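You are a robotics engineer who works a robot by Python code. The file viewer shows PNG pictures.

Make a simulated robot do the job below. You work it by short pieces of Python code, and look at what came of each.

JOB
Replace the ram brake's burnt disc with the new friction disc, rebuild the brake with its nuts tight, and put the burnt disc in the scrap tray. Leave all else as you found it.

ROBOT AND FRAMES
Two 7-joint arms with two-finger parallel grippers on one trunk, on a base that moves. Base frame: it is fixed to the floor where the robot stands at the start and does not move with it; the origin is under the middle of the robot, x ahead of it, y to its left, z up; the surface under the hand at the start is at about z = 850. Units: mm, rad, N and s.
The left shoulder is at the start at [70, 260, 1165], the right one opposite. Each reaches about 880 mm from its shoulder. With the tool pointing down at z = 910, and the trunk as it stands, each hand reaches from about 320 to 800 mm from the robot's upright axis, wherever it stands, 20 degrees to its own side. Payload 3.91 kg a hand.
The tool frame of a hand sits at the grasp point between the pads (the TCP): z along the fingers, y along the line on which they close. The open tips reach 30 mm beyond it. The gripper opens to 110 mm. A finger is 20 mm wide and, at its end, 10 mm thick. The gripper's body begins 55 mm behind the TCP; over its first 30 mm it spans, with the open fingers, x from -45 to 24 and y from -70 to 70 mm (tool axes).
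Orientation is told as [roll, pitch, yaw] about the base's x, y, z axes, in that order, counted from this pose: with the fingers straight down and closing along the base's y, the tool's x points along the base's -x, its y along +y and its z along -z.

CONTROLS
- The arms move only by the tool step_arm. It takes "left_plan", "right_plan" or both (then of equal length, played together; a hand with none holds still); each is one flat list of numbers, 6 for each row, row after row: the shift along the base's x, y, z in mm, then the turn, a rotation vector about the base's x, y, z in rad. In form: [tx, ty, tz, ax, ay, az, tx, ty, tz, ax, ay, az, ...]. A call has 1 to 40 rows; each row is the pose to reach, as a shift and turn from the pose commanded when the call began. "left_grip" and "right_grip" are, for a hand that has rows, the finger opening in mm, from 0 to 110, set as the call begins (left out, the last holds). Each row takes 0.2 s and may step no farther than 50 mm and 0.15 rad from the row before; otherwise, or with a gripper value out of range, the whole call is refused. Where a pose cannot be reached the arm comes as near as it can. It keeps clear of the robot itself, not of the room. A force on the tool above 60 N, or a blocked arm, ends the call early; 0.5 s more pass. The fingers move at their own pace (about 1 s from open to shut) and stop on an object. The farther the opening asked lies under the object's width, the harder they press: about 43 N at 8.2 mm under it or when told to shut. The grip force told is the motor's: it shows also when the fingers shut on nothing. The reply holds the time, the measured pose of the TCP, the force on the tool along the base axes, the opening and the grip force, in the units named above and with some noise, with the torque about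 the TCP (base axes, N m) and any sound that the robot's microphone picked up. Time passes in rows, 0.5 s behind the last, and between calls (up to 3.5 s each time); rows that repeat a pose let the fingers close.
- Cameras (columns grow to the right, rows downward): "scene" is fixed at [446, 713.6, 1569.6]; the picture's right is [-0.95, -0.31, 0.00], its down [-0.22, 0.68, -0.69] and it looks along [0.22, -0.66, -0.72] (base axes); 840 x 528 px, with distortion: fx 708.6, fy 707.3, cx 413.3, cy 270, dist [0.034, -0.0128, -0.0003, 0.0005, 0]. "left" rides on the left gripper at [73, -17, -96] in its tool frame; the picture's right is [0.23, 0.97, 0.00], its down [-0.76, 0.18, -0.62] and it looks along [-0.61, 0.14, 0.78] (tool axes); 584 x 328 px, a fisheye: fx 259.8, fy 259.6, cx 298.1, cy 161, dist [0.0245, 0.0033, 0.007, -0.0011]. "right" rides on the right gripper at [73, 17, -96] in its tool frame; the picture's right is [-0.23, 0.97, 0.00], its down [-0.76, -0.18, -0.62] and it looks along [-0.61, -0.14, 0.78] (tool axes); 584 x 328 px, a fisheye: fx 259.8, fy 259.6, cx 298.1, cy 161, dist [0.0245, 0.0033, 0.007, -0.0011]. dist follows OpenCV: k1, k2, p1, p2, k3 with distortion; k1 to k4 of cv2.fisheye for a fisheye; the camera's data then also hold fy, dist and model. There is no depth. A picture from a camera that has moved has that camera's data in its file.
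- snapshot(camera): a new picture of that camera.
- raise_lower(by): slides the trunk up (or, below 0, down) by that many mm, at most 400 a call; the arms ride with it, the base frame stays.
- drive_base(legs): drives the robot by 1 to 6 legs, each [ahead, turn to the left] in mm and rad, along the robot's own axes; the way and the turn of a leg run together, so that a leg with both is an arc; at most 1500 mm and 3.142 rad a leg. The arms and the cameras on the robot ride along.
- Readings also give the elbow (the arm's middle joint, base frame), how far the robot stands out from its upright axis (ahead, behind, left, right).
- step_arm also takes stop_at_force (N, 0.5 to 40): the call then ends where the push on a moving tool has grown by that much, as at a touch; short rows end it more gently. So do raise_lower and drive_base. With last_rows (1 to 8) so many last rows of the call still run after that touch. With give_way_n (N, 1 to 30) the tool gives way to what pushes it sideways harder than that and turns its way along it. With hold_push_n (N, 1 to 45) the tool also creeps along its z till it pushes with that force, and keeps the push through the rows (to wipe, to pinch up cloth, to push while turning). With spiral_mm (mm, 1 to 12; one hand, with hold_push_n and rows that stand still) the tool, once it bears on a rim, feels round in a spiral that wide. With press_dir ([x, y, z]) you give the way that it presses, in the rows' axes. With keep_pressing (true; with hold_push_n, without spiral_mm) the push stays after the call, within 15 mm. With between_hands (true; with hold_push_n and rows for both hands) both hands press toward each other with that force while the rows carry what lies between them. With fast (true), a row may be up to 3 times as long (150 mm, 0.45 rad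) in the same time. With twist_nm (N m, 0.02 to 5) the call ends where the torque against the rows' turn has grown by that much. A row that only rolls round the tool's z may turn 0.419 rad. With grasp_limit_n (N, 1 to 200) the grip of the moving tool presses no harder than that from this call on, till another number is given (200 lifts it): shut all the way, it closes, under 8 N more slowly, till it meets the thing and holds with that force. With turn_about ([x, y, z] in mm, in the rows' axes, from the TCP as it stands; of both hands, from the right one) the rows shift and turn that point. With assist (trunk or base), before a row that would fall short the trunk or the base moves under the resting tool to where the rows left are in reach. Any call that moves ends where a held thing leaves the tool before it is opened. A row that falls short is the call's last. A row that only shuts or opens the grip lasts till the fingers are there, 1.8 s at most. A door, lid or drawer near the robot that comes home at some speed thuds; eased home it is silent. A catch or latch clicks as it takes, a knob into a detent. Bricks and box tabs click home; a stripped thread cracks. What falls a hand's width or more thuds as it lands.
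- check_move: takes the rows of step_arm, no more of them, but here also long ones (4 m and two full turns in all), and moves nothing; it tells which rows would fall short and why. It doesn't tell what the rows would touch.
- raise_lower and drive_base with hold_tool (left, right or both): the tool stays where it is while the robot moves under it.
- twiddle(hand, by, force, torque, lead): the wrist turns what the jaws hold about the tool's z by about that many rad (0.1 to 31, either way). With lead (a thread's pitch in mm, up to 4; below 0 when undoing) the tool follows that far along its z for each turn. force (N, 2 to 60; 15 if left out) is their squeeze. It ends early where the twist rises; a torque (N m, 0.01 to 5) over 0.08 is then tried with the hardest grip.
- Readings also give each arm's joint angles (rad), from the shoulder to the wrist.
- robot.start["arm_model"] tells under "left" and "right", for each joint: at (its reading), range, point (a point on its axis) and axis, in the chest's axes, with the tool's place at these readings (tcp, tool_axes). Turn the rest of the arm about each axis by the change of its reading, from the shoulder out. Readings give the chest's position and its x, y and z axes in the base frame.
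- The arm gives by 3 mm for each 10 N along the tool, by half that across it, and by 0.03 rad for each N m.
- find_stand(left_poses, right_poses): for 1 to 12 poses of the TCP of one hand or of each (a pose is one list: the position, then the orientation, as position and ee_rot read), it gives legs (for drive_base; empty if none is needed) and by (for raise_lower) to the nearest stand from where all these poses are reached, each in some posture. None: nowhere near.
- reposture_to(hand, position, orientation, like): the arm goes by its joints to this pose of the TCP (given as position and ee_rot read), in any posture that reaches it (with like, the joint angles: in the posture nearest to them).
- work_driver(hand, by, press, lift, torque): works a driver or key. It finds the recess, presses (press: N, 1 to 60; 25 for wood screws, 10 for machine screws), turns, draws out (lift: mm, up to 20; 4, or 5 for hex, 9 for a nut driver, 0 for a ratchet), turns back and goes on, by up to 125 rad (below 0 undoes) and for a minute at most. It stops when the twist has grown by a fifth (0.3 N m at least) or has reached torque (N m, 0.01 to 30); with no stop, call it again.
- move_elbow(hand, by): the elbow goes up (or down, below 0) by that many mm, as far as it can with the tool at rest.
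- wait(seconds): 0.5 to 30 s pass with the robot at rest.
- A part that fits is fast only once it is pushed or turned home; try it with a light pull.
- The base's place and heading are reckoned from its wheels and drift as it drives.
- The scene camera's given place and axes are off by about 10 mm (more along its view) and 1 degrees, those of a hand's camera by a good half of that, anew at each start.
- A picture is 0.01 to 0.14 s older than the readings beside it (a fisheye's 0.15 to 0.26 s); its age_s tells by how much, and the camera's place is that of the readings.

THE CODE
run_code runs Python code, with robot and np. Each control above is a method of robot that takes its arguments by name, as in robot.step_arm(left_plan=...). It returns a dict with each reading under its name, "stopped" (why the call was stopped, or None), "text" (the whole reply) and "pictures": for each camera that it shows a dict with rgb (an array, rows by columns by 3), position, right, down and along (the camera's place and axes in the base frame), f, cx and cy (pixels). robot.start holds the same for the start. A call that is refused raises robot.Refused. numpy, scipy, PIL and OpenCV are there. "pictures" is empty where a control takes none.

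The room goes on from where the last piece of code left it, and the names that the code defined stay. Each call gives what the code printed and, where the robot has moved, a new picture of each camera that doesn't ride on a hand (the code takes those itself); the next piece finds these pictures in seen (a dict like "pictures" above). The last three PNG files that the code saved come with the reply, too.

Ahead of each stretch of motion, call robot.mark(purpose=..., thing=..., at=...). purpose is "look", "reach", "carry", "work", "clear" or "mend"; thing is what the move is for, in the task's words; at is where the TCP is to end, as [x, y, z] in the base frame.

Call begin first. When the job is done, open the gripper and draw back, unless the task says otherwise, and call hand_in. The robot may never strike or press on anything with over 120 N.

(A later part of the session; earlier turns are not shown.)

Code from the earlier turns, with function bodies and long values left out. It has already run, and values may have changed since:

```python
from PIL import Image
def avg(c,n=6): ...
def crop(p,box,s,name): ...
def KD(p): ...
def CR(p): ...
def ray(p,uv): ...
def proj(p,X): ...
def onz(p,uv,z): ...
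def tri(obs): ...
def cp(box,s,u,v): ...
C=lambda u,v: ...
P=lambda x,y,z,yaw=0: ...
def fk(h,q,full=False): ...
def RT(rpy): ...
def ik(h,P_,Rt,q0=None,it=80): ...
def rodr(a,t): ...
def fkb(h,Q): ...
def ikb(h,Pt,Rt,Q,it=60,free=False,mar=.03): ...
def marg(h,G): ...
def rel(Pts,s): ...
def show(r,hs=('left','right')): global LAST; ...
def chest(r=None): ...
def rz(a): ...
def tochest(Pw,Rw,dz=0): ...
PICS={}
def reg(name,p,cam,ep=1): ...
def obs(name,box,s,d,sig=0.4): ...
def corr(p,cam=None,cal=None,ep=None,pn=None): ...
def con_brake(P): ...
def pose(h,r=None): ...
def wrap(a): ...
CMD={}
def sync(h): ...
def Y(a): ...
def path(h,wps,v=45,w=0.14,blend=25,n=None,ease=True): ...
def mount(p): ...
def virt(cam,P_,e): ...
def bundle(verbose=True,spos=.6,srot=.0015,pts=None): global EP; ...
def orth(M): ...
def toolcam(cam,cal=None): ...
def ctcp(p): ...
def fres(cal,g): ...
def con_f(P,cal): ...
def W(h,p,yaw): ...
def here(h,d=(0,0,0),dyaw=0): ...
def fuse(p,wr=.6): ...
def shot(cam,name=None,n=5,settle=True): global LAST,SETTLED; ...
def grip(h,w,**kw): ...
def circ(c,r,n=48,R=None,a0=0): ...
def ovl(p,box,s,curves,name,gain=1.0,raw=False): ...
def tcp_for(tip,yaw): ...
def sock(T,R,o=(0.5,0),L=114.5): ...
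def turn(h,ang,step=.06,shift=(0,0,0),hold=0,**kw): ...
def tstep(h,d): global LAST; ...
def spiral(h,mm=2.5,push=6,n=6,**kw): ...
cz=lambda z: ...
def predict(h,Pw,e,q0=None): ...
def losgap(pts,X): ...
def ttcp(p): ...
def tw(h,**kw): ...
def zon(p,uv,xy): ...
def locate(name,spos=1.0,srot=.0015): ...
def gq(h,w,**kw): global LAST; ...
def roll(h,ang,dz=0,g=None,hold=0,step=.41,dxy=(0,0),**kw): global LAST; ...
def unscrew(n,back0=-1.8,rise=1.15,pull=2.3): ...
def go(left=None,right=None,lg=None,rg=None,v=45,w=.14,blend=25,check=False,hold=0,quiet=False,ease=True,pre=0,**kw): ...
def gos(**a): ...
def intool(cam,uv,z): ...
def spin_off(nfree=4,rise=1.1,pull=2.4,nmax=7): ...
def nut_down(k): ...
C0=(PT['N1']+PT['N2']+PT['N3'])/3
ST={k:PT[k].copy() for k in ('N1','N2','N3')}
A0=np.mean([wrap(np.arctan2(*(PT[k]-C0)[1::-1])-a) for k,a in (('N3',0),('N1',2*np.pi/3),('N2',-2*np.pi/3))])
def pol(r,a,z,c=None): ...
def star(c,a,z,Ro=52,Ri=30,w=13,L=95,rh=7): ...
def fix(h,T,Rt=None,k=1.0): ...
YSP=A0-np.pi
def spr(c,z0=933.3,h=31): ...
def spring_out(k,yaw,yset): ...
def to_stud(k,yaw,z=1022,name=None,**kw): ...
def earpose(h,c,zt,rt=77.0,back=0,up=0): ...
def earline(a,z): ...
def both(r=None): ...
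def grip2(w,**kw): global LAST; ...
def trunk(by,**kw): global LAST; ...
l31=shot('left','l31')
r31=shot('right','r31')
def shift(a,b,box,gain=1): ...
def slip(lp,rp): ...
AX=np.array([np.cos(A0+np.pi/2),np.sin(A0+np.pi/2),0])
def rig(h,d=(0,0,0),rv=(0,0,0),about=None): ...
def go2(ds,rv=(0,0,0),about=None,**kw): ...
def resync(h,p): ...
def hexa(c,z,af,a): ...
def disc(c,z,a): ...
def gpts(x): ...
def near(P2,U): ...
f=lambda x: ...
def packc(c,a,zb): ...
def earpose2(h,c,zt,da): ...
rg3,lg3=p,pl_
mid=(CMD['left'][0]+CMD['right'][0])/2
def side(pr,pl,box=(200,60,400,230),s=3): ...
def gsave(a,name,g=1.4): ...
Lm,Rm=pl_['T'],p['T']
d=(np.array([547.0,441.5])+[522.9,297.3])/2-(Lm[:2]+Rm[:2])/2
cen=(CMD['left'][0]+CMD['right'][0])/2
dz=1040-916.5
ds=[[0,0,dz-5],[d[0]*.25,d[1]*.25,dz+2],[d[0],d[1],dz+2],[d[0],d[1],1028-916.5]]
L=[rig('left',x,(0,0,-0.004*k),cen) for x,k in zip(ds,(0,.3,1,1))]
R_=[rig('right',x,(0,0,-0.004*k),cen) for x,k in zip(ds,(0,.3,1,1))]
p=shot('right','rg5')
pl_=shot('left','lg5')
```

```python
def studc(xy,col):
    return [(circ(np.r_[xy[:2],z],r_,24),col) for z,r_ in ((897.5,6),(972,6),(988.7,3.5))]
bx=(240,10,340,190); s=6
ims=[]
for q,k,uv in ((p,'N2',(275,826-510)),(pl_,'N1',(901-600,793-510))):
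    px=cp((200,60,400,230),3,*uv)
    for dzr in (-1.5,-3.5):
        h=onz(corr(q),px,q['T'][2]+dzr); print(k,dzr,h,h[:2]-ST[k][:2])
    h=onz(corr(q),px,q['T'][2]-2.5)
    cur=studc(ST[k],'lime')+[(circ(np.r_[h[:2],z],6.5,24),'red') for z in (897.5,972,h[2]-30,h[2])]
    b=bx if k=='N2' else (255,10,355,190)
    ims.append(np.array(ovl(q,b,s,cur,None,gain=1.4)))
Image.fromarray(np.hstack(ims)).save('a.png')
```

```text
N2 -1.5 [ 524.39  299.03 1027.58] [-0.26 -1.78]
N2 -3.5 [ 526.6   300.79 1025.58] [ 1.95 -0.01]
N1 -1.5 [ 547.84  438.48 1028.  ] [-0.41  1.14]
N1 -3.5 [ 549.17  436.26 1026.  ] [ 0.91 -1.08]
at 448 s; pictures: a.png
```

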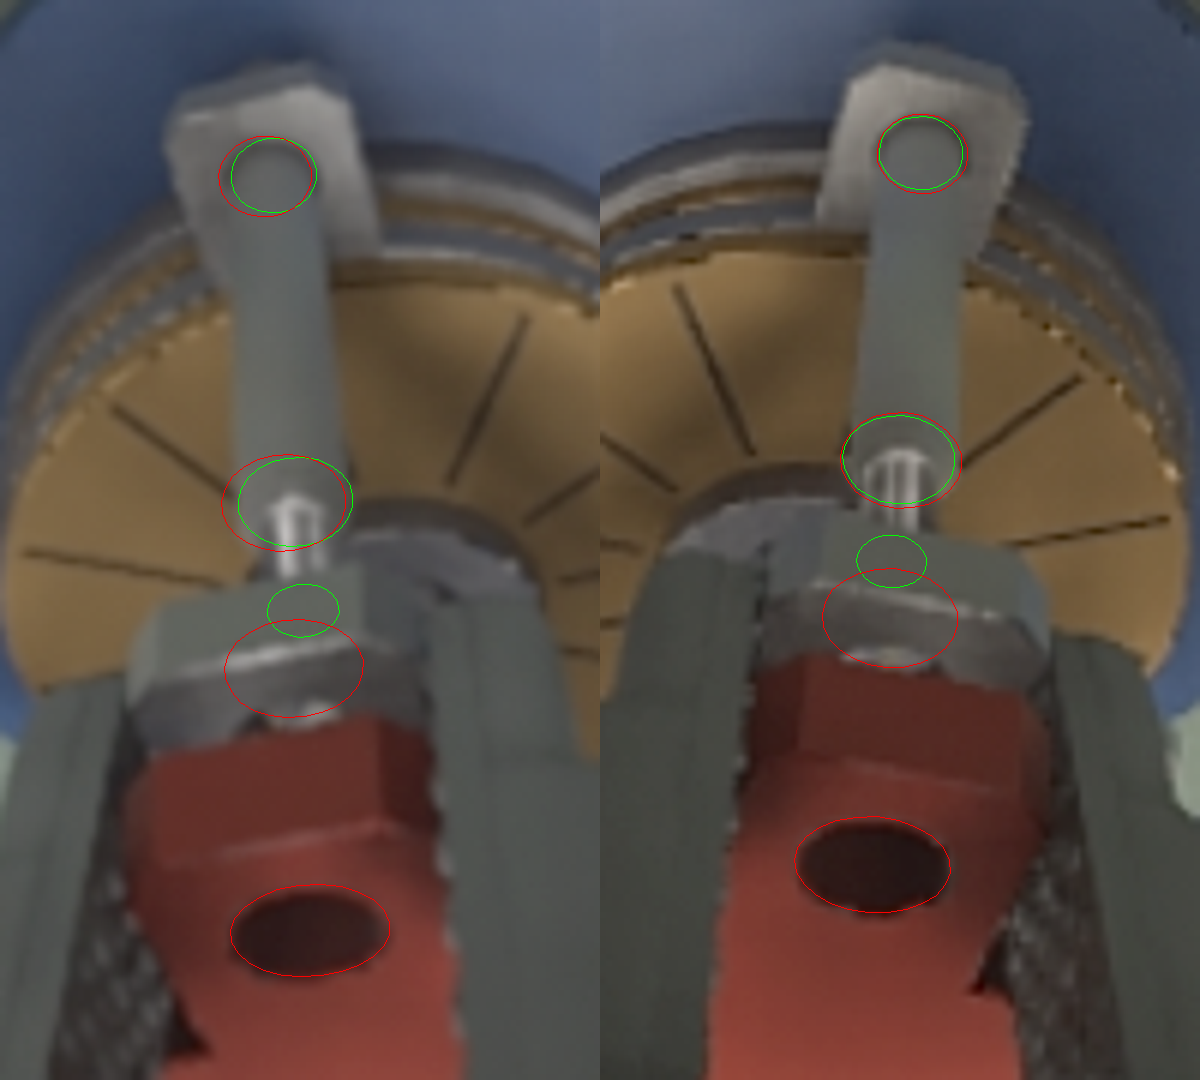

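```python
r=trunk(-92,stop_at_force=7)
p=shot('right','rg6'); print(p['T'],p['off'])
pl_=shot('left','lg6'); print(pl_['T'],pl_['off']); both()
gsave(np.vstack([side(rg3,lg3),side(p,pl_)]),'a.png')
```

```text
left [547.1, 441.2, 964.2] [-0.006, -0.26, -1.213] F [1.1, -0.4, -11.6] T [0.0, 0.75, -0.05] w 26.1 42.9
   right [521.6, 297.0, 961.9] [0.014, -0.261, 0.874] F [0.4, 0.8, -12.2] T [0.03, 0.19, -0.1] w 25.8 42.8
   chest [169.9, 365.7, 1241.3] [-753.0, 187.0] the force on the tool changed by as much as was asked; the commanded pose is now the measured one  t 453.0
[522.27 296.45 960.83] [ 0.89  0.27 -5.98]
[546.84 440.98 962.25] [ 0.89  0.1  -5.24]
   left [546.4, 440.8, 962.4] [-0.002, -0.262, -1.215] F [0.9, -1.1, -13.2] T [0.04, 0.36, 0.1] w 26.1 43.0
   right [521.6, 297.0, 961.4] [0.014, -0.261, 0.874] F [0.8, 1.0, -11.9] T [0.15, 0.65, -0.15] w 25.8 42.9
   chest [170.2, 365.7, 1241.2] [-753.0, 187.0]  ['left_mean force: [1.45, -0.75, -12.14]', 'right_mean force: [-0.51, 1.32, -13.67]'] t 453.5
at 454 s; pictures: scene, a.png
```

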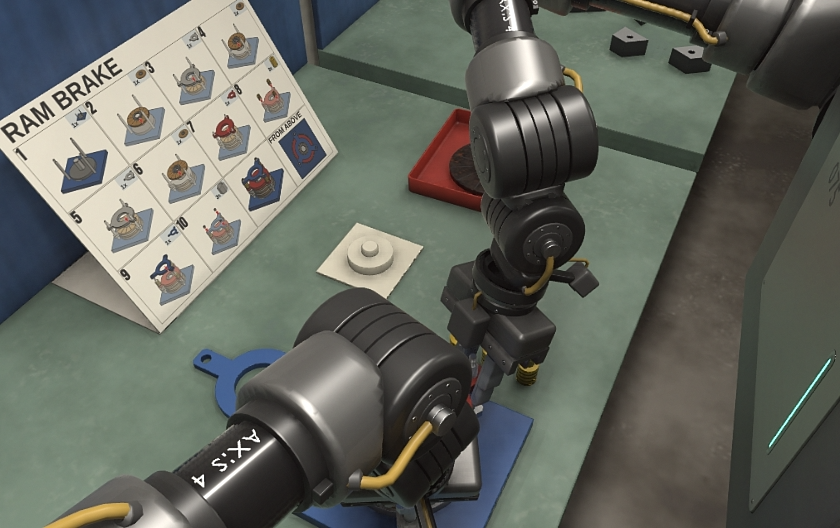

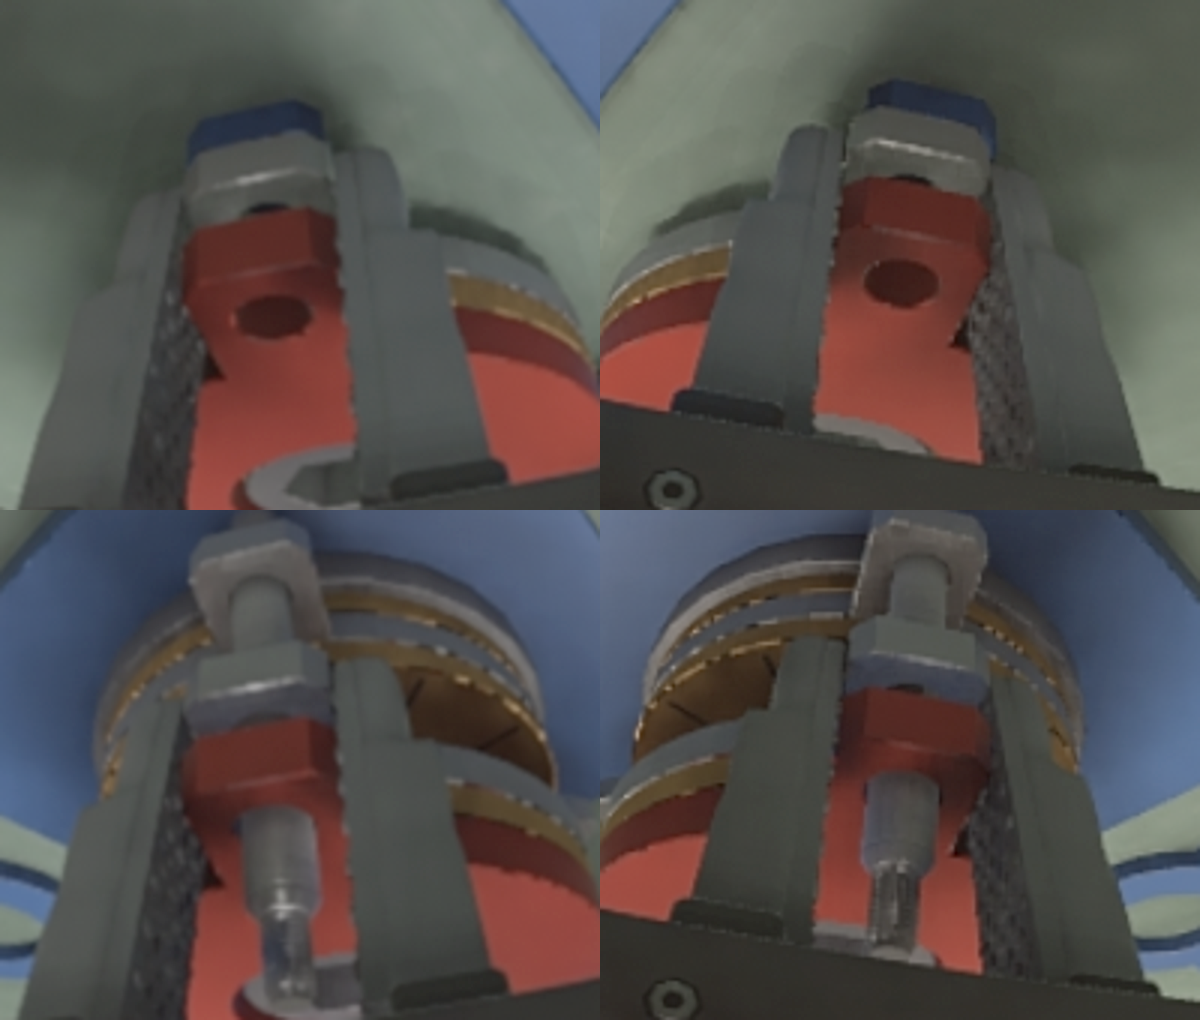

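```python
for h,q in (('left',pl_),('right',p)): resync(h,q)
r=trunk(-26,stop_at_force=11)
p=shot('right','rg7'); print(p['T'],p['off'])
pl_=shot('left','lg7'); print(pl_['T'],pl_['off']); both()
gsave(np.vstack([side(r31,l31),side(p,pl_)]),'a.png')
```

```text
left [545.5, 440.2, 939.9] [0.015, -0.272, -1.217] F [0.5, 2.2, -11.4] T [-0.24, 0.5, -0.1] w 26.1 42.7
   right [520.8, 297.1, 939.7] [-0.003, -0.271, 0.879] F [-1.2, -2.4, -10.5] T [0.45, 0.22, 0.07] w 26.1 42.8
   chest [169.3, 363.9, 1214.8] [-727.0, 213.0] the force on the tool changed by as much as was asked; the commanded pose is now the measured one  t 455.8
[521.43 296.68 939.02] [-0.85  0.23  4.19]
[545.73 440.65 939.74] [-1.11 -0.33  3.49]
   left [545.4, 440.4, 940.0] [0.015, -0.274, -1.217] F [0.2, 1.5, -10.2] T [-0.24, 0.28, 0.05] w 26.1 43.0
   right [520.8, 297.4, 939.8] [-0.003, -0.271, 0.879] F [-1.1, -1.6, -11.7] T [0.18, 0.43, 0.16] w 26.1 43.2
   chest [169.3, 363.9, 1214.9] [-727.0, 213.0]  ['left_mean force: [1.26, 1.82, -11.6]', 'right_mean force: [-0.49, -1.64, -11.07]'] t 456.3
at 456 s; pictures: scene, a.png
```

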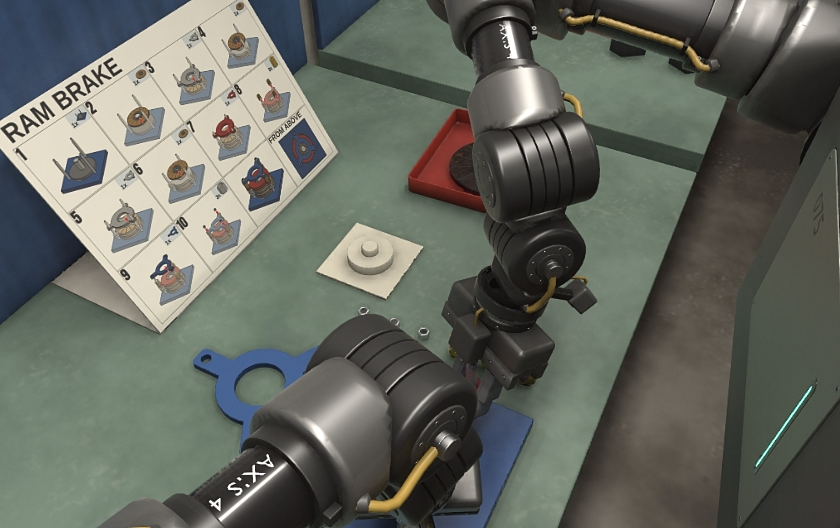

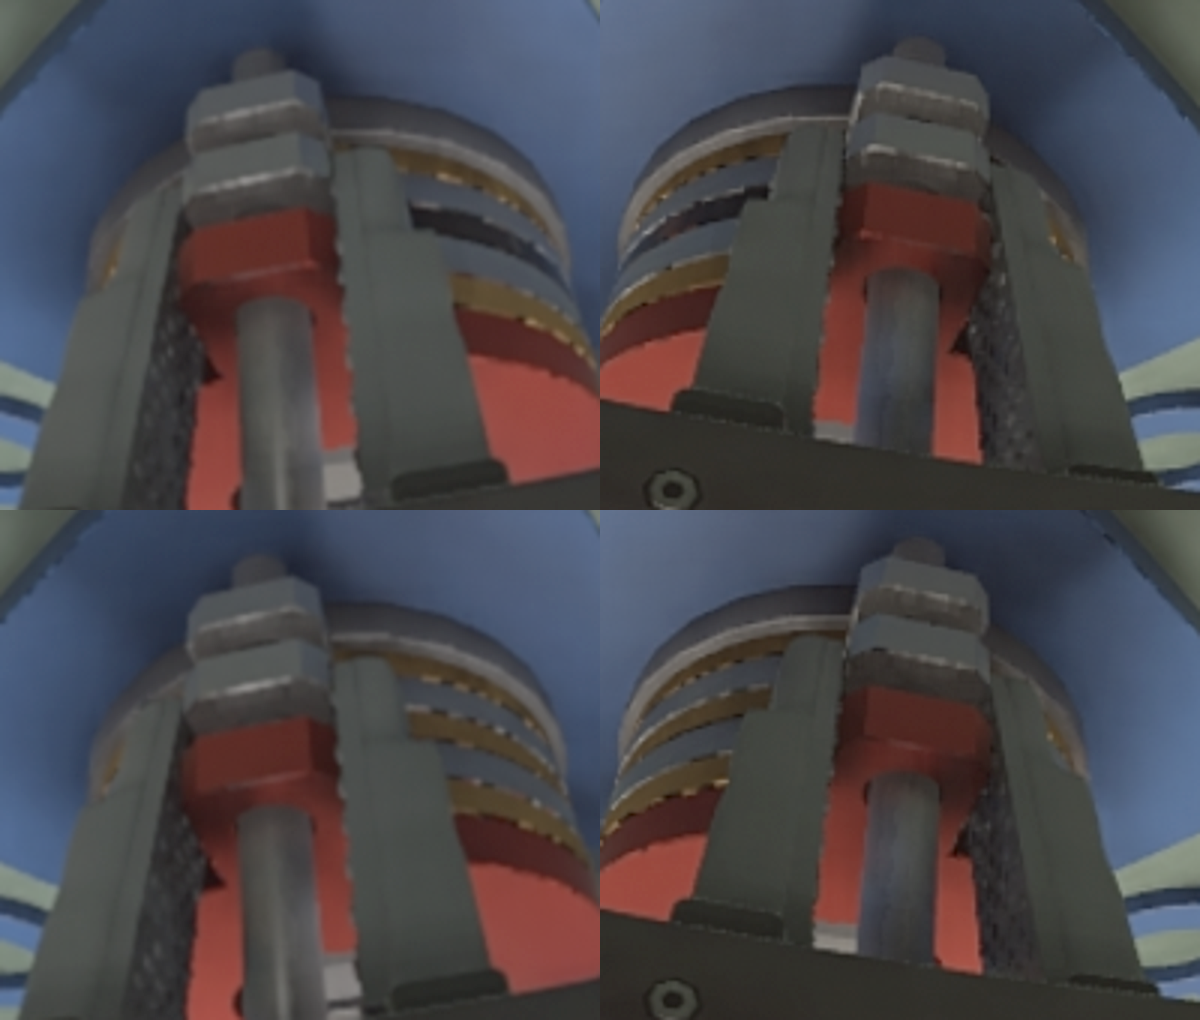

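```python
for h,q in (('left',pl_),('right',p)): resync(h,q)
r=go2([0,0,-4],v=2,hold=2,ease=False)
```

```text
left [545.3, 440.5, 939.6] [0.016, -0.276, -1.217] F [3.2, 0.0, -0.4] T [-0.26, 0.54, -0.24] w 26.1 42.9
   right [520.6, 297.5, 939.4] [-0.005, -0.275, 0.88] F [0.8, -1.5, -3.3] T [0.27, 0.01, 0.0] w 26.1 43.0
   chest [168.4, 364.5, 1216.3] [-727.0, 213.0]  ['left_mean force: [2.74, 1.21, -0.48]', 'right_mean force: [0.46, -0.58, -2.18]'] t 457.2
at 457 s; pictures: scene
```

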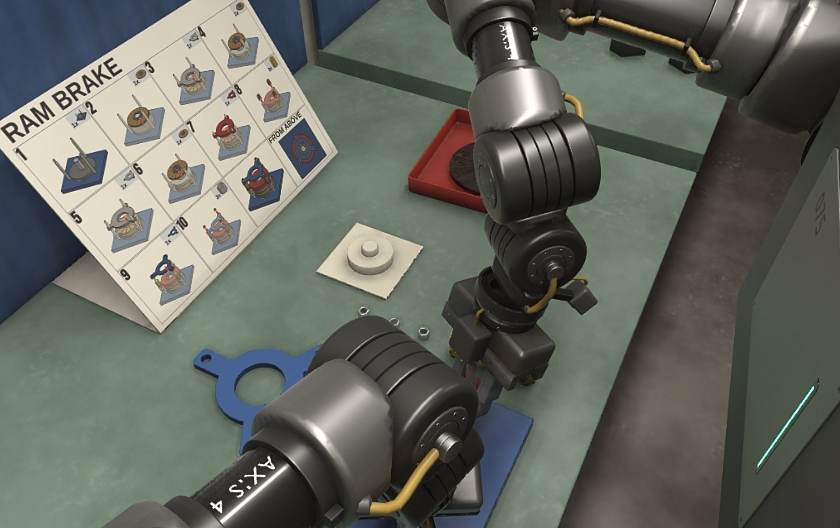

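```python
robot.mark(purpose='clear',thing='brake plates',at=[521,297,1025])
grip2(38)
for h in ('left','right'):
    q=shot(h,settle=True); resync(h,q)
r=trunk(86)
p=shot('right','rg8'); print(p['T'],p['off'])
pl_=shot('left','lg8'); print(pl_['T'],pl_['off']); both()
gsave(np.vstack([side(p,p,(0,0,584,328),2)[:,:1168],side(pl_,pl_,(0,0,584,328),2)[:,:1168]]),'b.png',1.2)
```

```text
left [543.6, 442.0, 940.7] [0.019, -0.275, -1.218] F [0.3, 0.1, -0.1] T [0.03, 0.01, 0.02] w 37.8 0.0
   right [518.1, 297.4, 940.0] [-0.005, -0.274, 0.882] F [0.1, -0.2, 0.7] T [0.02, 0.03, -0.03] w 38.0 0.0
   chest [168.7, 365.1, 1215.2] [-725.0, 215.0]  ['left_mean force: [0.43, 0.21, -1.76]', 'right_mean force: [0.48, -0.03, -2.87]'] t 459.1
   left [544.7, 441.6, 1026.1] [0.019, -0.275, -1.218] F [-0.2, -0.6, 0.1] T [0.0, -0.03, -0.01] w 37.8 0.0
   right [520.8, 297.4, 1025.0] [-0.007, -0.271, 0.879] F [0.3, -0.8, 0.1] T [0.01, -0.01, -0.02] w 38.0 0.1
   chest [168.6, 364.7, 1303.6] [-811.0, 129.0]   t 461.1
[ 520.12  296.78 1025.54] [ 1.63  0.01 -0.11]
[ 544.93  441.95 1025.79] [ 0.76  0.02 -1.  ]
   left [545.3, 441.8, 1025.9] [0.019, -0.275, -1.218] F [-0.8, 0.1, 0.0] T [0.02, 0.0, 0.01] w 37.8 0.1
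   right [520.8, 297.2, 1026.2] [-0.006, -0.275, 0.883] F [-0.2, -1.0, -0.3] T [0.01, -0.01, 0.0] w 38.0 0.1
   chest [168.1, 364.6, 1303.6] [-811.0, 129.0]  ['left_mean force: [0.0, -0.02, 0.03]', 'right_mean force: [-0.37, -0.19, 0.19]'] t 461.6
at 462 s; pictures: scene, b.png
```

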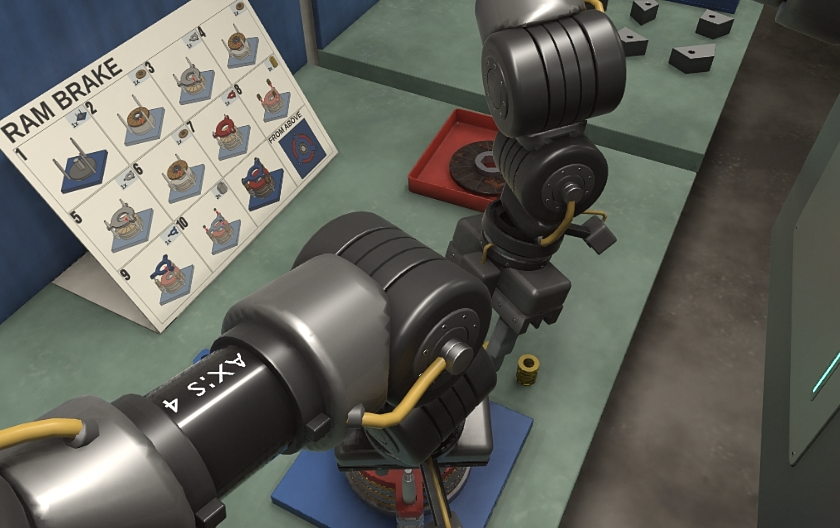

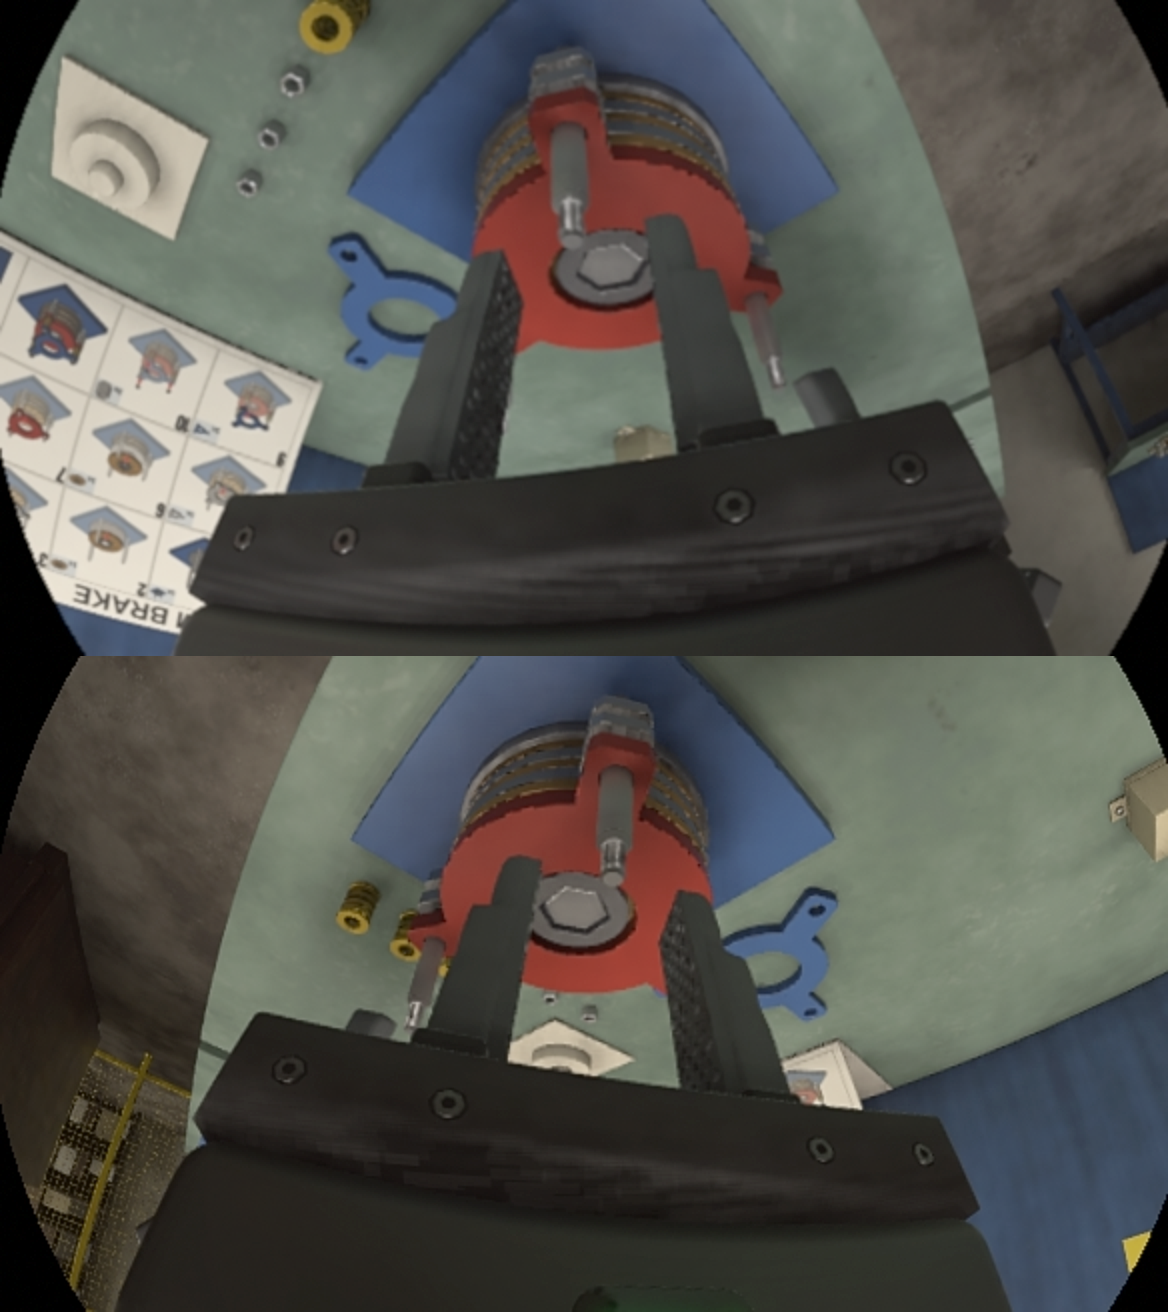

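```python
s=PICS['nd2s'][0]
sp0={'N3':(563,198.5),'N1':(521,204),'N2':(475,211.2)}
cur=[]
for k,c in sp0.items(): cur+=[circ(np.r_[c,880.5],12,32),(circ(np.r_[c,880.5],6.5,32),'cyan'),(circ(np.r_[c,850.5],12,32),'lime')]
ovl(s,(440,320,550,395),9,cur,'a.png',gain=1.2)
cur=[(x,'yellow') for x in star(C0,A0,936,66,29,13,92.5,6.5)]+[(hexa(C0,928.9,29,A0+np.pi/6),'cyan'),(circ(np.r_[C0[:2],932],26),'lime')]
a=ovl(p,(220,20,400,200),4,cur,None,gain=1.3); b=ovl(pl_,(195,15,375,195),4,cur,None,gain=1.3)
Image.fromarray(np.hstack([np.array(a),np.array(b)])).save('b.png')
```

```text
at 462 s; pictures: a.png, b.png
```

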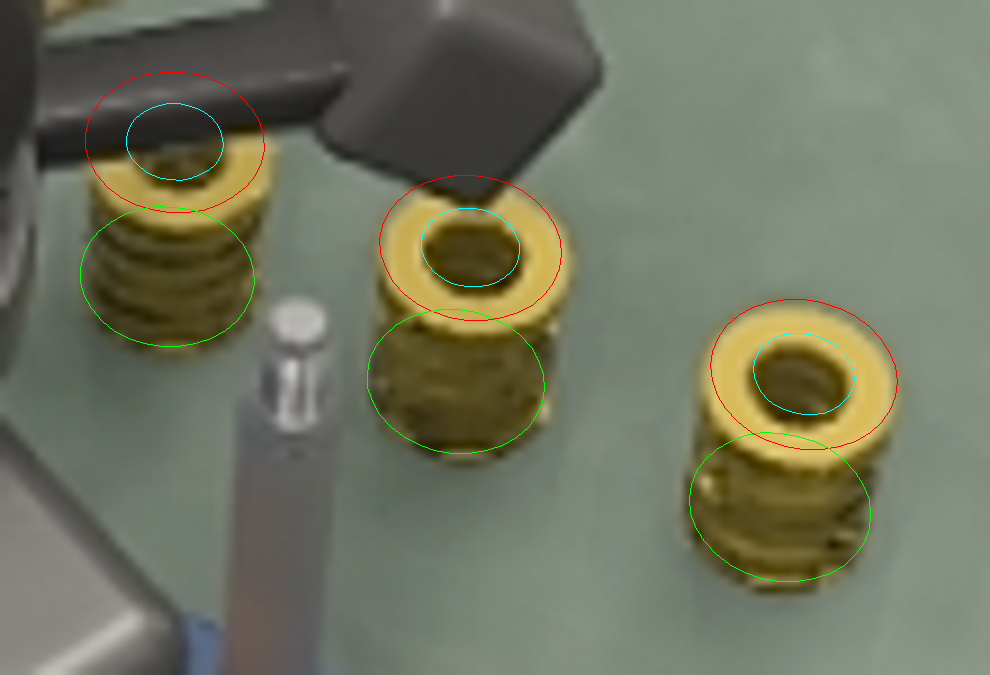

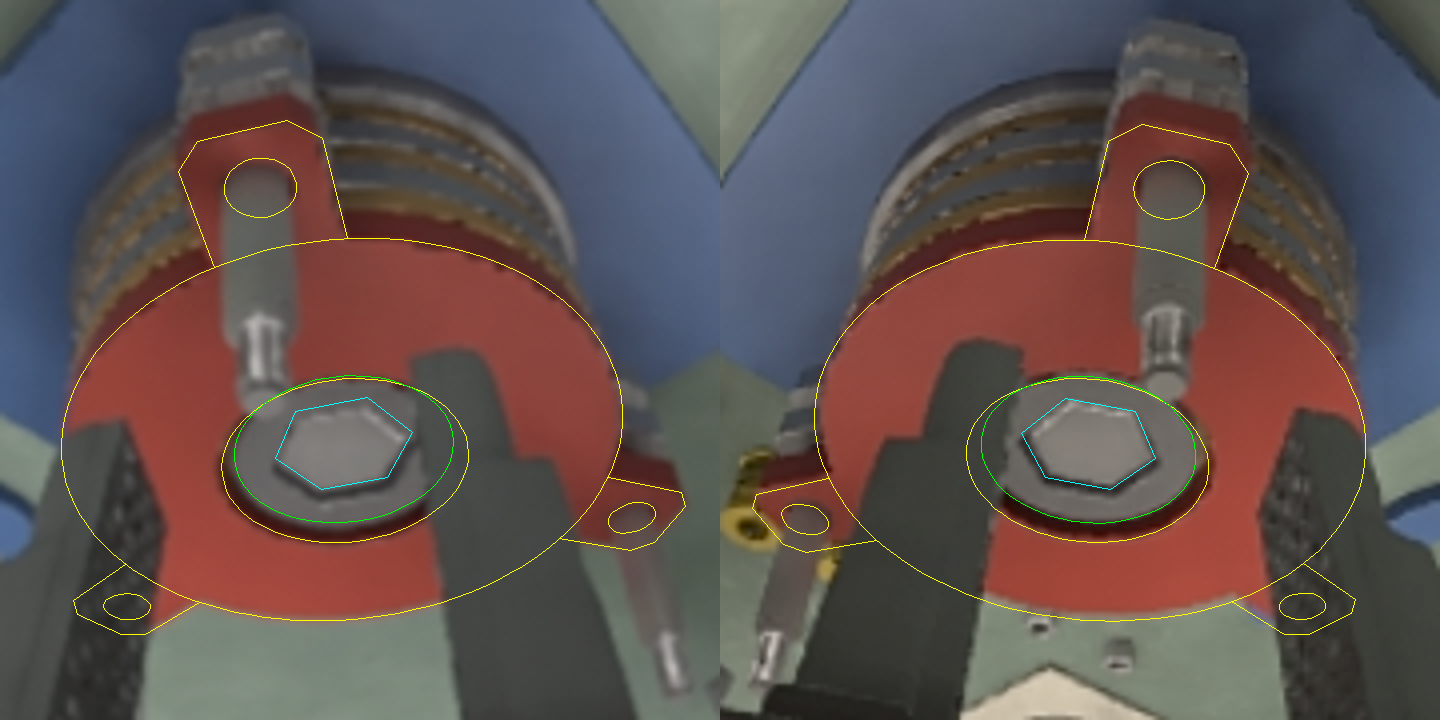

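```python
for h,q in (('left',pl_),('right',p)): resync(h,q)
SPR={'N3':np.array([562.5,199.3]),'N1':np.array([520.6,204.7]),'N2':np.array([475.4,212.0])}
robot.mark(purpose='reach',thing='spring',at=[475.4,212,891])
print(CMD)
Lw=[(CMD['left'][0]+[0,8,25],CMD['left'][1]),(np.array([715,635,1060.]),np.array([0,-0.5,-1.55]))]
Rw=[(CMD['right'][0]+[-2,-6,20],CMD['right'][1]+[0,0.03,0.1]),(np.array([485,215,1030.]),np.array([0,-0.05,-4.1])),(np.r_[SPR['N2'],925],Y(YSP))]
gos(left=Lw,right=Rw,v=42,blend=20,rg=38)
p=shot('right','sp1'); print(p['T'],p['off'])
def sprc(c,z0=850.5,h=29): return [circ(np.r_[c[:2],z0+h],12,32),(circ(np.r_[c[:2],z0+h],6.5,32),'cyan'),(circ(np.r_[c[:2],z0],12,32),'lime')]
cur=sum([sprc(c) for c in SPR.values()],[])
ovl(p,(220,0,380,170),6,cur,'a.png',gain=1.3)
```

```text
{'left': [array([ 544.93,  441.95, 1025.79]), array([ 0.02, -0.28, -1.22])], 'right': [array([ 520.12,  296.78, 1025.54]), array([-0.  , -0.27, -5.4 ])]}
17 rows: every row is in reach
left [712.3, 635.2, 1060.1] [0.002, -0.497, -1.547] F [0.1, -0.2, 0.8] T [0.0, -0.02, 0.03] w 37.8 0.0 q [1.674, 0.942, -1.768, 1.738, -1.051, 0.351, 0.948]
right [474.1, 212.8, 925.3] [-0.004, 0.0, 2.968] F [0.5, 0.1, -0.3] T [-0.01, 0.0, 0.01] w 38.0 0.2 q [1.527, 0.218, -2.073, 2.344, -1.215, -0.382, 0.618]
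  meas-cmd [-2.7  0.2  0.1] [2. 3. 3.]
  meas-cmd [-1.3  0.8  0.3] [-4.  0. -1.]
[474.3  211.98 925.32] [-1.1  -0.02  0.32]
at 466 s; pictures: scene, a.png
```

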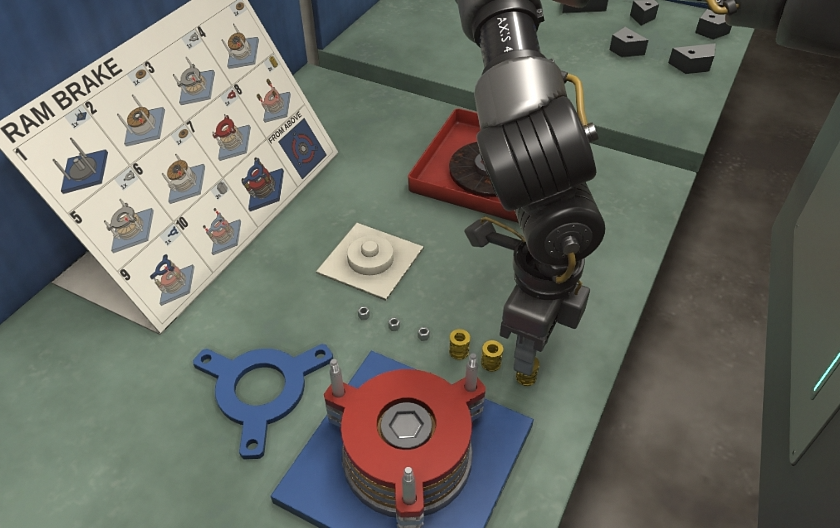

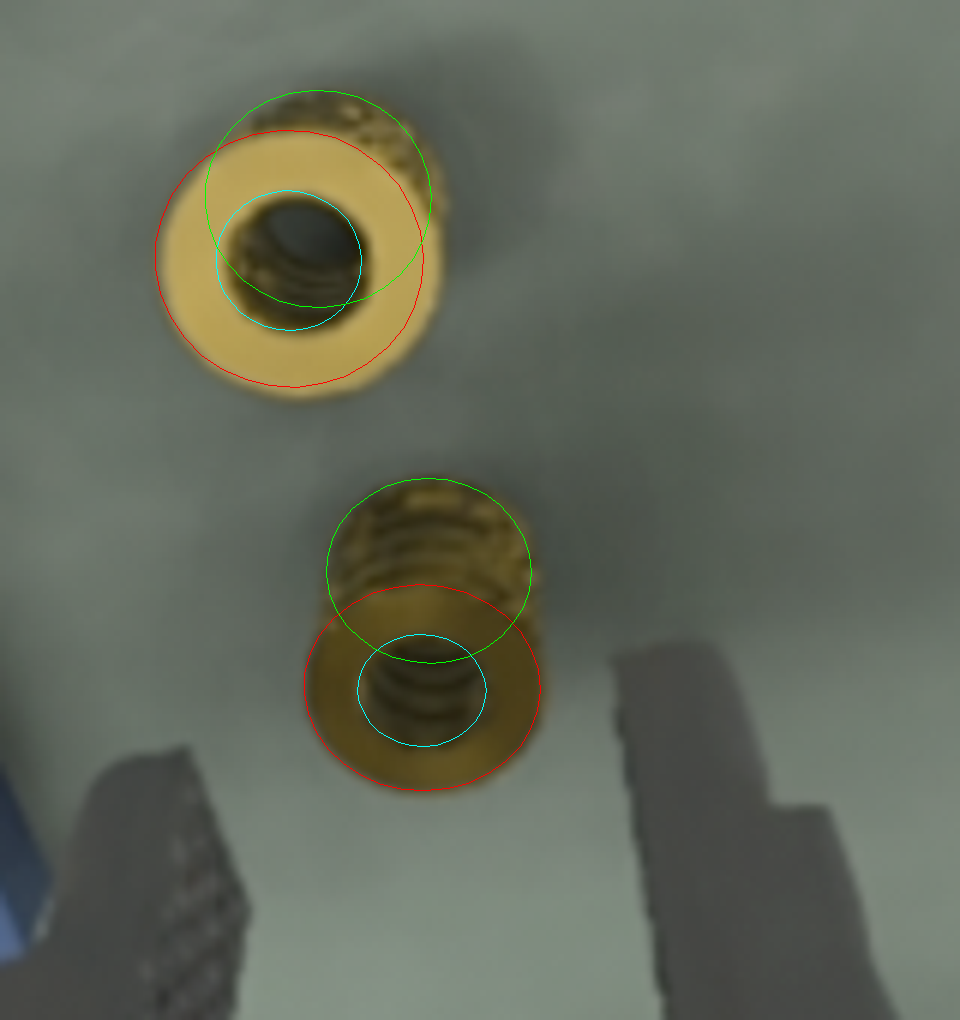

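```python
SPR['N1']=np.array([520.1,203.9]); SPR['N2']=np.array([475.3,211.7])
r=go(right=[(np.r_[SPR['N2']+[0.6,0],891],Y(YSP))],v=12)
gq('right',0,grasp_limit_n=15)
g=shot('right','sp1g'); print(g['T'],g['off'],g['w'])
def spring_to(k,z=1033.5):
    t=np.r_[ST[k][:2],0]; p0=CMD['right'][0]*[1,1,0]
    robot.mark(purpose='carry',thing='spring onto its stud',at=[float(t[0]),float(t[1]),977.])
    gos(right=[(p0+[0,0,945],Y(YSP)),(p0*.85+t*.15+[0,0,1046],Y(YSP)),(t+[0,0,1046],Y(YSP)),(t+[0,0,z],Y(YSP))],v=40,blend=15)
def in_hand(q,box=(250,90,350,200),s=8):
    return ovl(q,box,s,[],None,gain=1.4)
spring_to('N2')
p=shot('right','sp1h'); print(p['T'],p['off'],p['w'])
cur=studc(ST['N2'],'yellow')[1:]+sprc(p['T'],p['T'][2]-40.5)
a=ovl(p,(245,60,345,180),7,cur,None,gain=1.4); b=ovl(g,(245,60,345,180),7,sprc(g['T'],g['T'][2]-40.5),None,gain=1.4)
Image.fromarray(np.hstack([np.array(b),np.array(a)])).save('a.png')
```

```text
right [475.9, 211.2, 891.4] [-0.002, 0.002, 2.965] F [0.1, 0.4, 0.7] T [0.0, 0.03, 0.04] w 38.0 0.2 q [1.442, 0.232, -2.101, 2.257, -1.196, -0.447, 0.527]
  meas-cmd [-0.  -0.5  0.4] [-2.  2. -4.]
  grip 23.9 12.1 F [0.5, -0.7, 0.0] T [0.02, 0.01, 0.0]  t 468.9
[475.05 211.18 890.95] [-0.85 -0.52 -0.05] 23.9
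8 rows: every row is in reach
right [525.6, 301.2, 1033.1] [-0.002, 0.0, 2.965] F [0.1, -0.4, -0.5] T [0.01, 0.01, -0.03] w 23.9 12.3 q [1.794, 0.049, -1.868, 2.185, -1.21, 0.023, 0.66]
  meas-cmd [ 0.94  0.4  -0.4 ] [-2.  0. -4.]
[ 525.42  301.56 1032.5 ] [ 0.77  0.76 -1.  ] 23.9
at 472 s; pictures: scene, a.png
```

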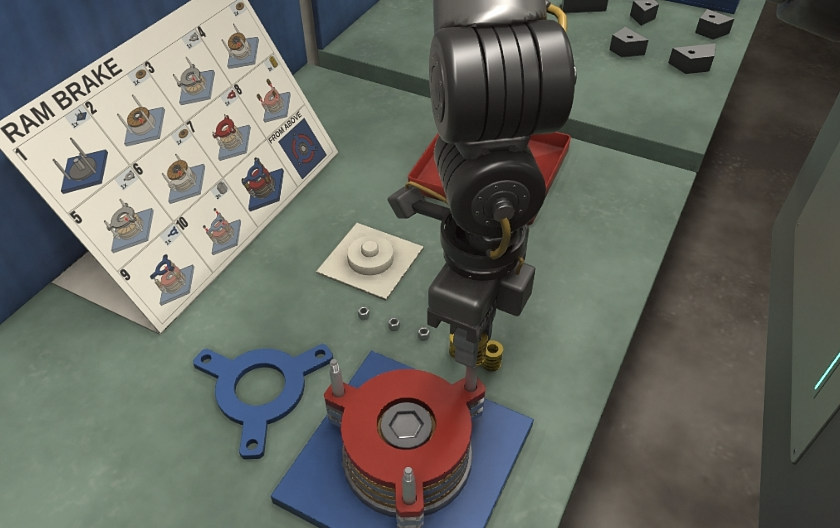

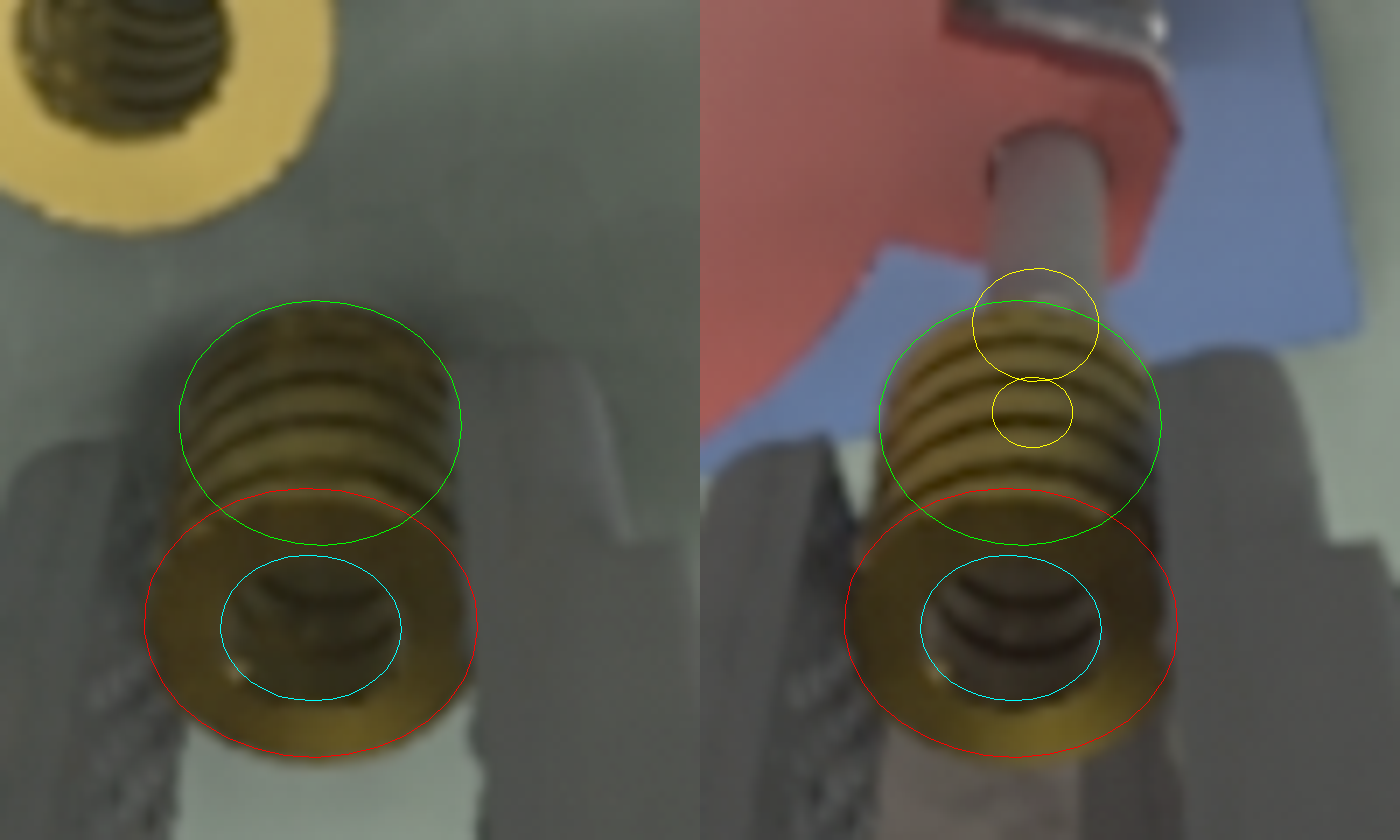

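```python
t=CMD['right'][0].copy(); t[:2]+=[-0.1,-0.8]
r=go(right=[(np.r_[t[:2],1026],Y(YSP)),(np.r_[t[:2],976.5],Y(YSP))],v=5,blend=2,stop_at_force=8,ease=False); print(CMD['right'])
```

```text
STOPPED: stopped in row 12 (right hand): the force on the tool changed by as much as was asked; the commanded pose now lies on the row's line, as far along as the tool got
right [525.7, 300.5, 977.8] [-0.002, 0.002, 2.965] F [1.8, 0.8, 0.5] T [0.01, -0.02, -0.01] w 23.9 12.3 q [1.669, 0.035, -1.95, 2.128, -1.197, -0.112, 0.607]
[array([524.56, 300.  , 977.82]), array([ 0.  ,  0.  , -3.31])]
at 475 s; pictures: scene
```

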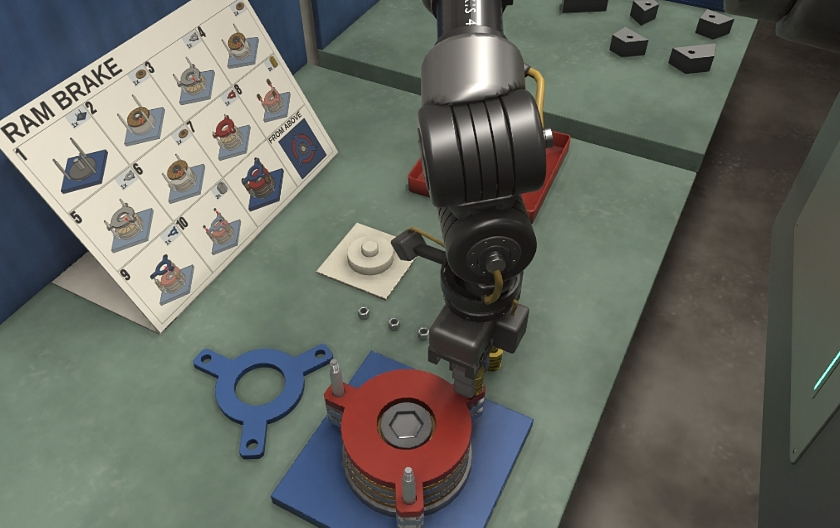

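```python
def spring_fetch(k):
    robot.mark(purpose='clear',thing='spring',at=[float(a) for a in CMD['right'][0][:2]]+[1030.])
    gq('right',38)
    robot.mark(purpose='reach',thing='spring',at=[float(a) for a in SPR[k]]+[891.])
    p0=CMD['right'][0]*[1,1,0]; t=np.r_[SPR[k],0]
    gos(right=[(p0+[0,0,1036],Y(YSP)),(p0*.2+t*.8+[0,0,1030],Y(YSP)),(t+[0,0,960],Y(YSP)),(t+[0,0,918],Y(YSP))],v=42,blend=14)
    p=shot('right','sph'+k); print(p['T'],p['off'])
    ovl(p,(220,0,380,170),6,sum([sprc(SPR[j]) for j in SPR],[]),'a.png',gain=1.3); return p
p=spring_fetch('N1')
```

```text
grip 37.8 0.0 F [0.0, -0.2, -0.3] T [0.0, -0.01, 0.0]  t 475.8
8 rows: every row is in reach
right [519.9, 205.1, 918.2] [0.001, 0.0, 2.967] F [-0.9, 0.1, -0.3] T [0.01, -0.01, 0.03] w 37.8 0.1 q [1.518, 0.295, -2.042, 2.187, -1.19, -0.318, 0.396]
  meas-cmd [-0.2  1.2  0.2] [ 1.  0. -2.]
[519.3  205.2  917.88] [-0.8   1.3  -0.12]
at 478 s; pictures: scene, a.png
```

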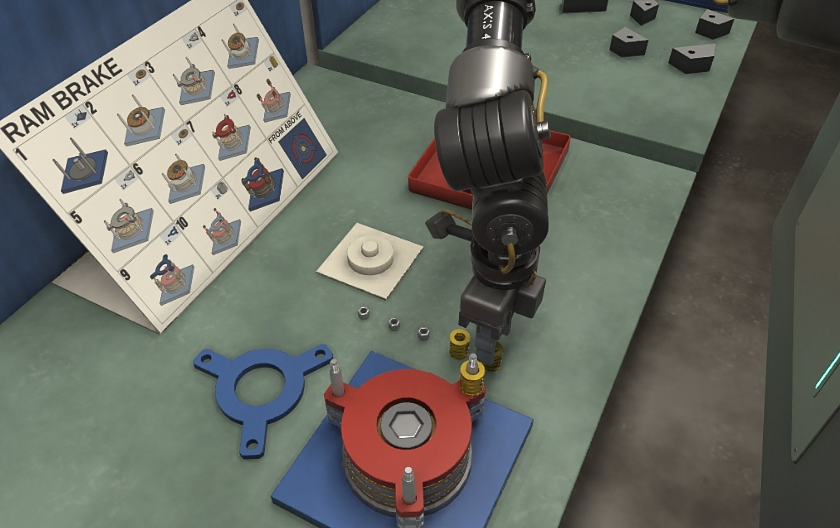

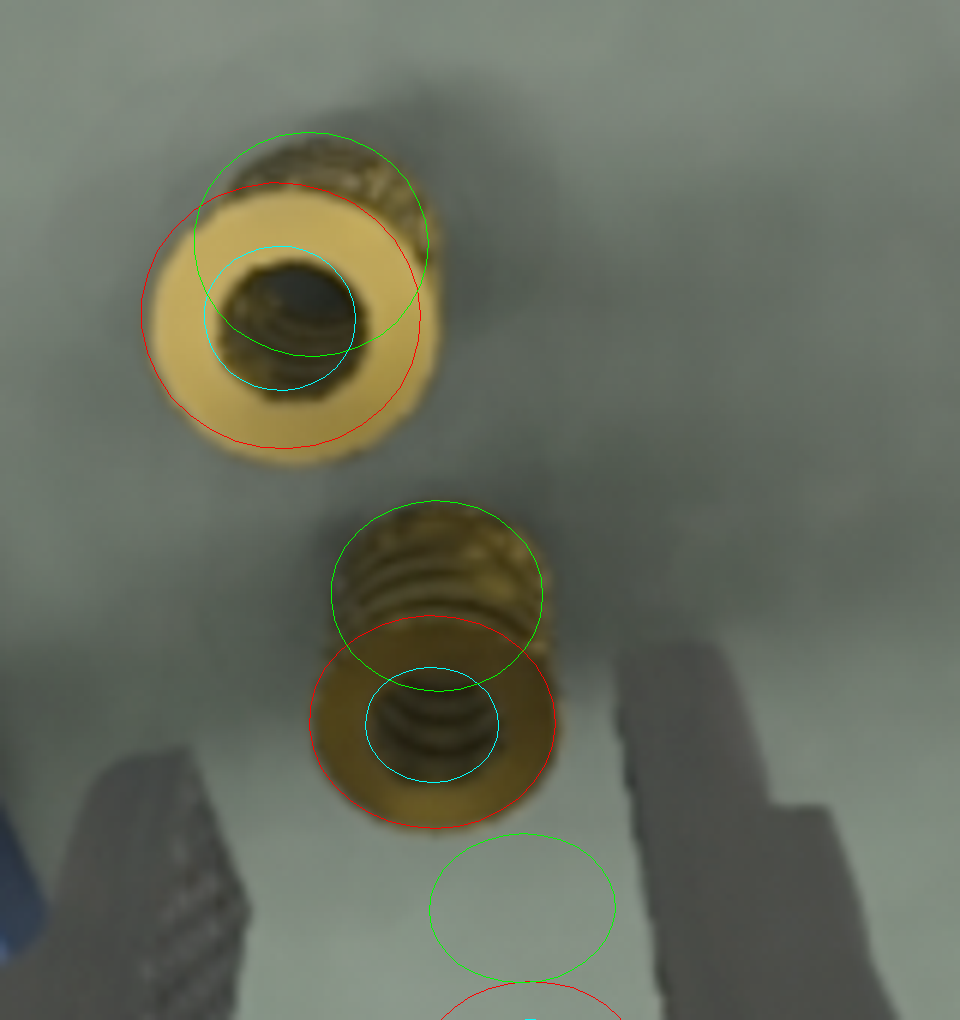

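```python
SPR['N3']=np.array([561.6,198.5])
def spring_take(k,corr_):
    r=go(right=[(np.r_[SPR[k]+corr_,891],Y(YSP))],v=12)
    gq('right',0,grasp_limit_n=15)
    g=shot('right','spg'+k,settle=False); 
    t=np.r_[ST[k][:2],0]; p0=CMD['right'][0]*[1,1,0]; d=(t-p0)/np.linalg.norm(t-p0)
    robot.mark(purpose='carry',thing='spring onto its stud',at=[float(t[0]),float(t[1]),977.])
    gos(right=[(p0+[0,0,945],Y(YSP)),(p0+d*22+[0,0,1048],Y(YSP)),(t+[0,0,1048],Y(YSP)),(t+[0,0,1033.5],Y(YSP))],v=42,blend=15)
    p=shot('right','spk'+k); print(p['T'],p['off'],p['w'])
    cur=studc(ST[k],'yellow')[1:]+[(circ(np.r_[ST[k][:2],936],6,24),'yellow')]+sprc(p['T'],p['T'][2]-40.5)
    ovl(p,(235,50,355,180),7,cur,'a.png',gain=1.4); return p
p=spring_take('N1',[0.2,-0.7])
```

```text
right [519.0, 203.1, 892.0] [0.0, 0.0, 2.967] F [0.3, 0.2, 0.6] T [-0.01, 0.04, 0.0] w 37.8 0.1 q [1.47, 0.293, -2.084, 2.138, -1.148, -0.365, 0.344]
  meas-cmd [-1.3 -0.1  1. ] [ 0.  0. -2.]
  grip 24.1 12.7 F [0.1, 0.1, 1.5] T [0.02, 0.07, -0.01]  t 480.9
11 rows: every row is in reach
right [546.9, 437.8, 1035.3] [0.001, -0.001, 2.966] F [-0.5, 0.1, -0.5] T [0.01, -0.01, -0.01] w 24.1 12.3 q [1.792, -0.276, -1.833, 1.738, -1.216, 0.159, 0.567]
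  meas-cmd [-1.36  0.46  1.8 ] [ 1. -1. -3.]
[ 546.84  437.62 1035.21] [-1.42  0.29  1.71] 24.1
at 484 s; pictures: scene, a.png
```

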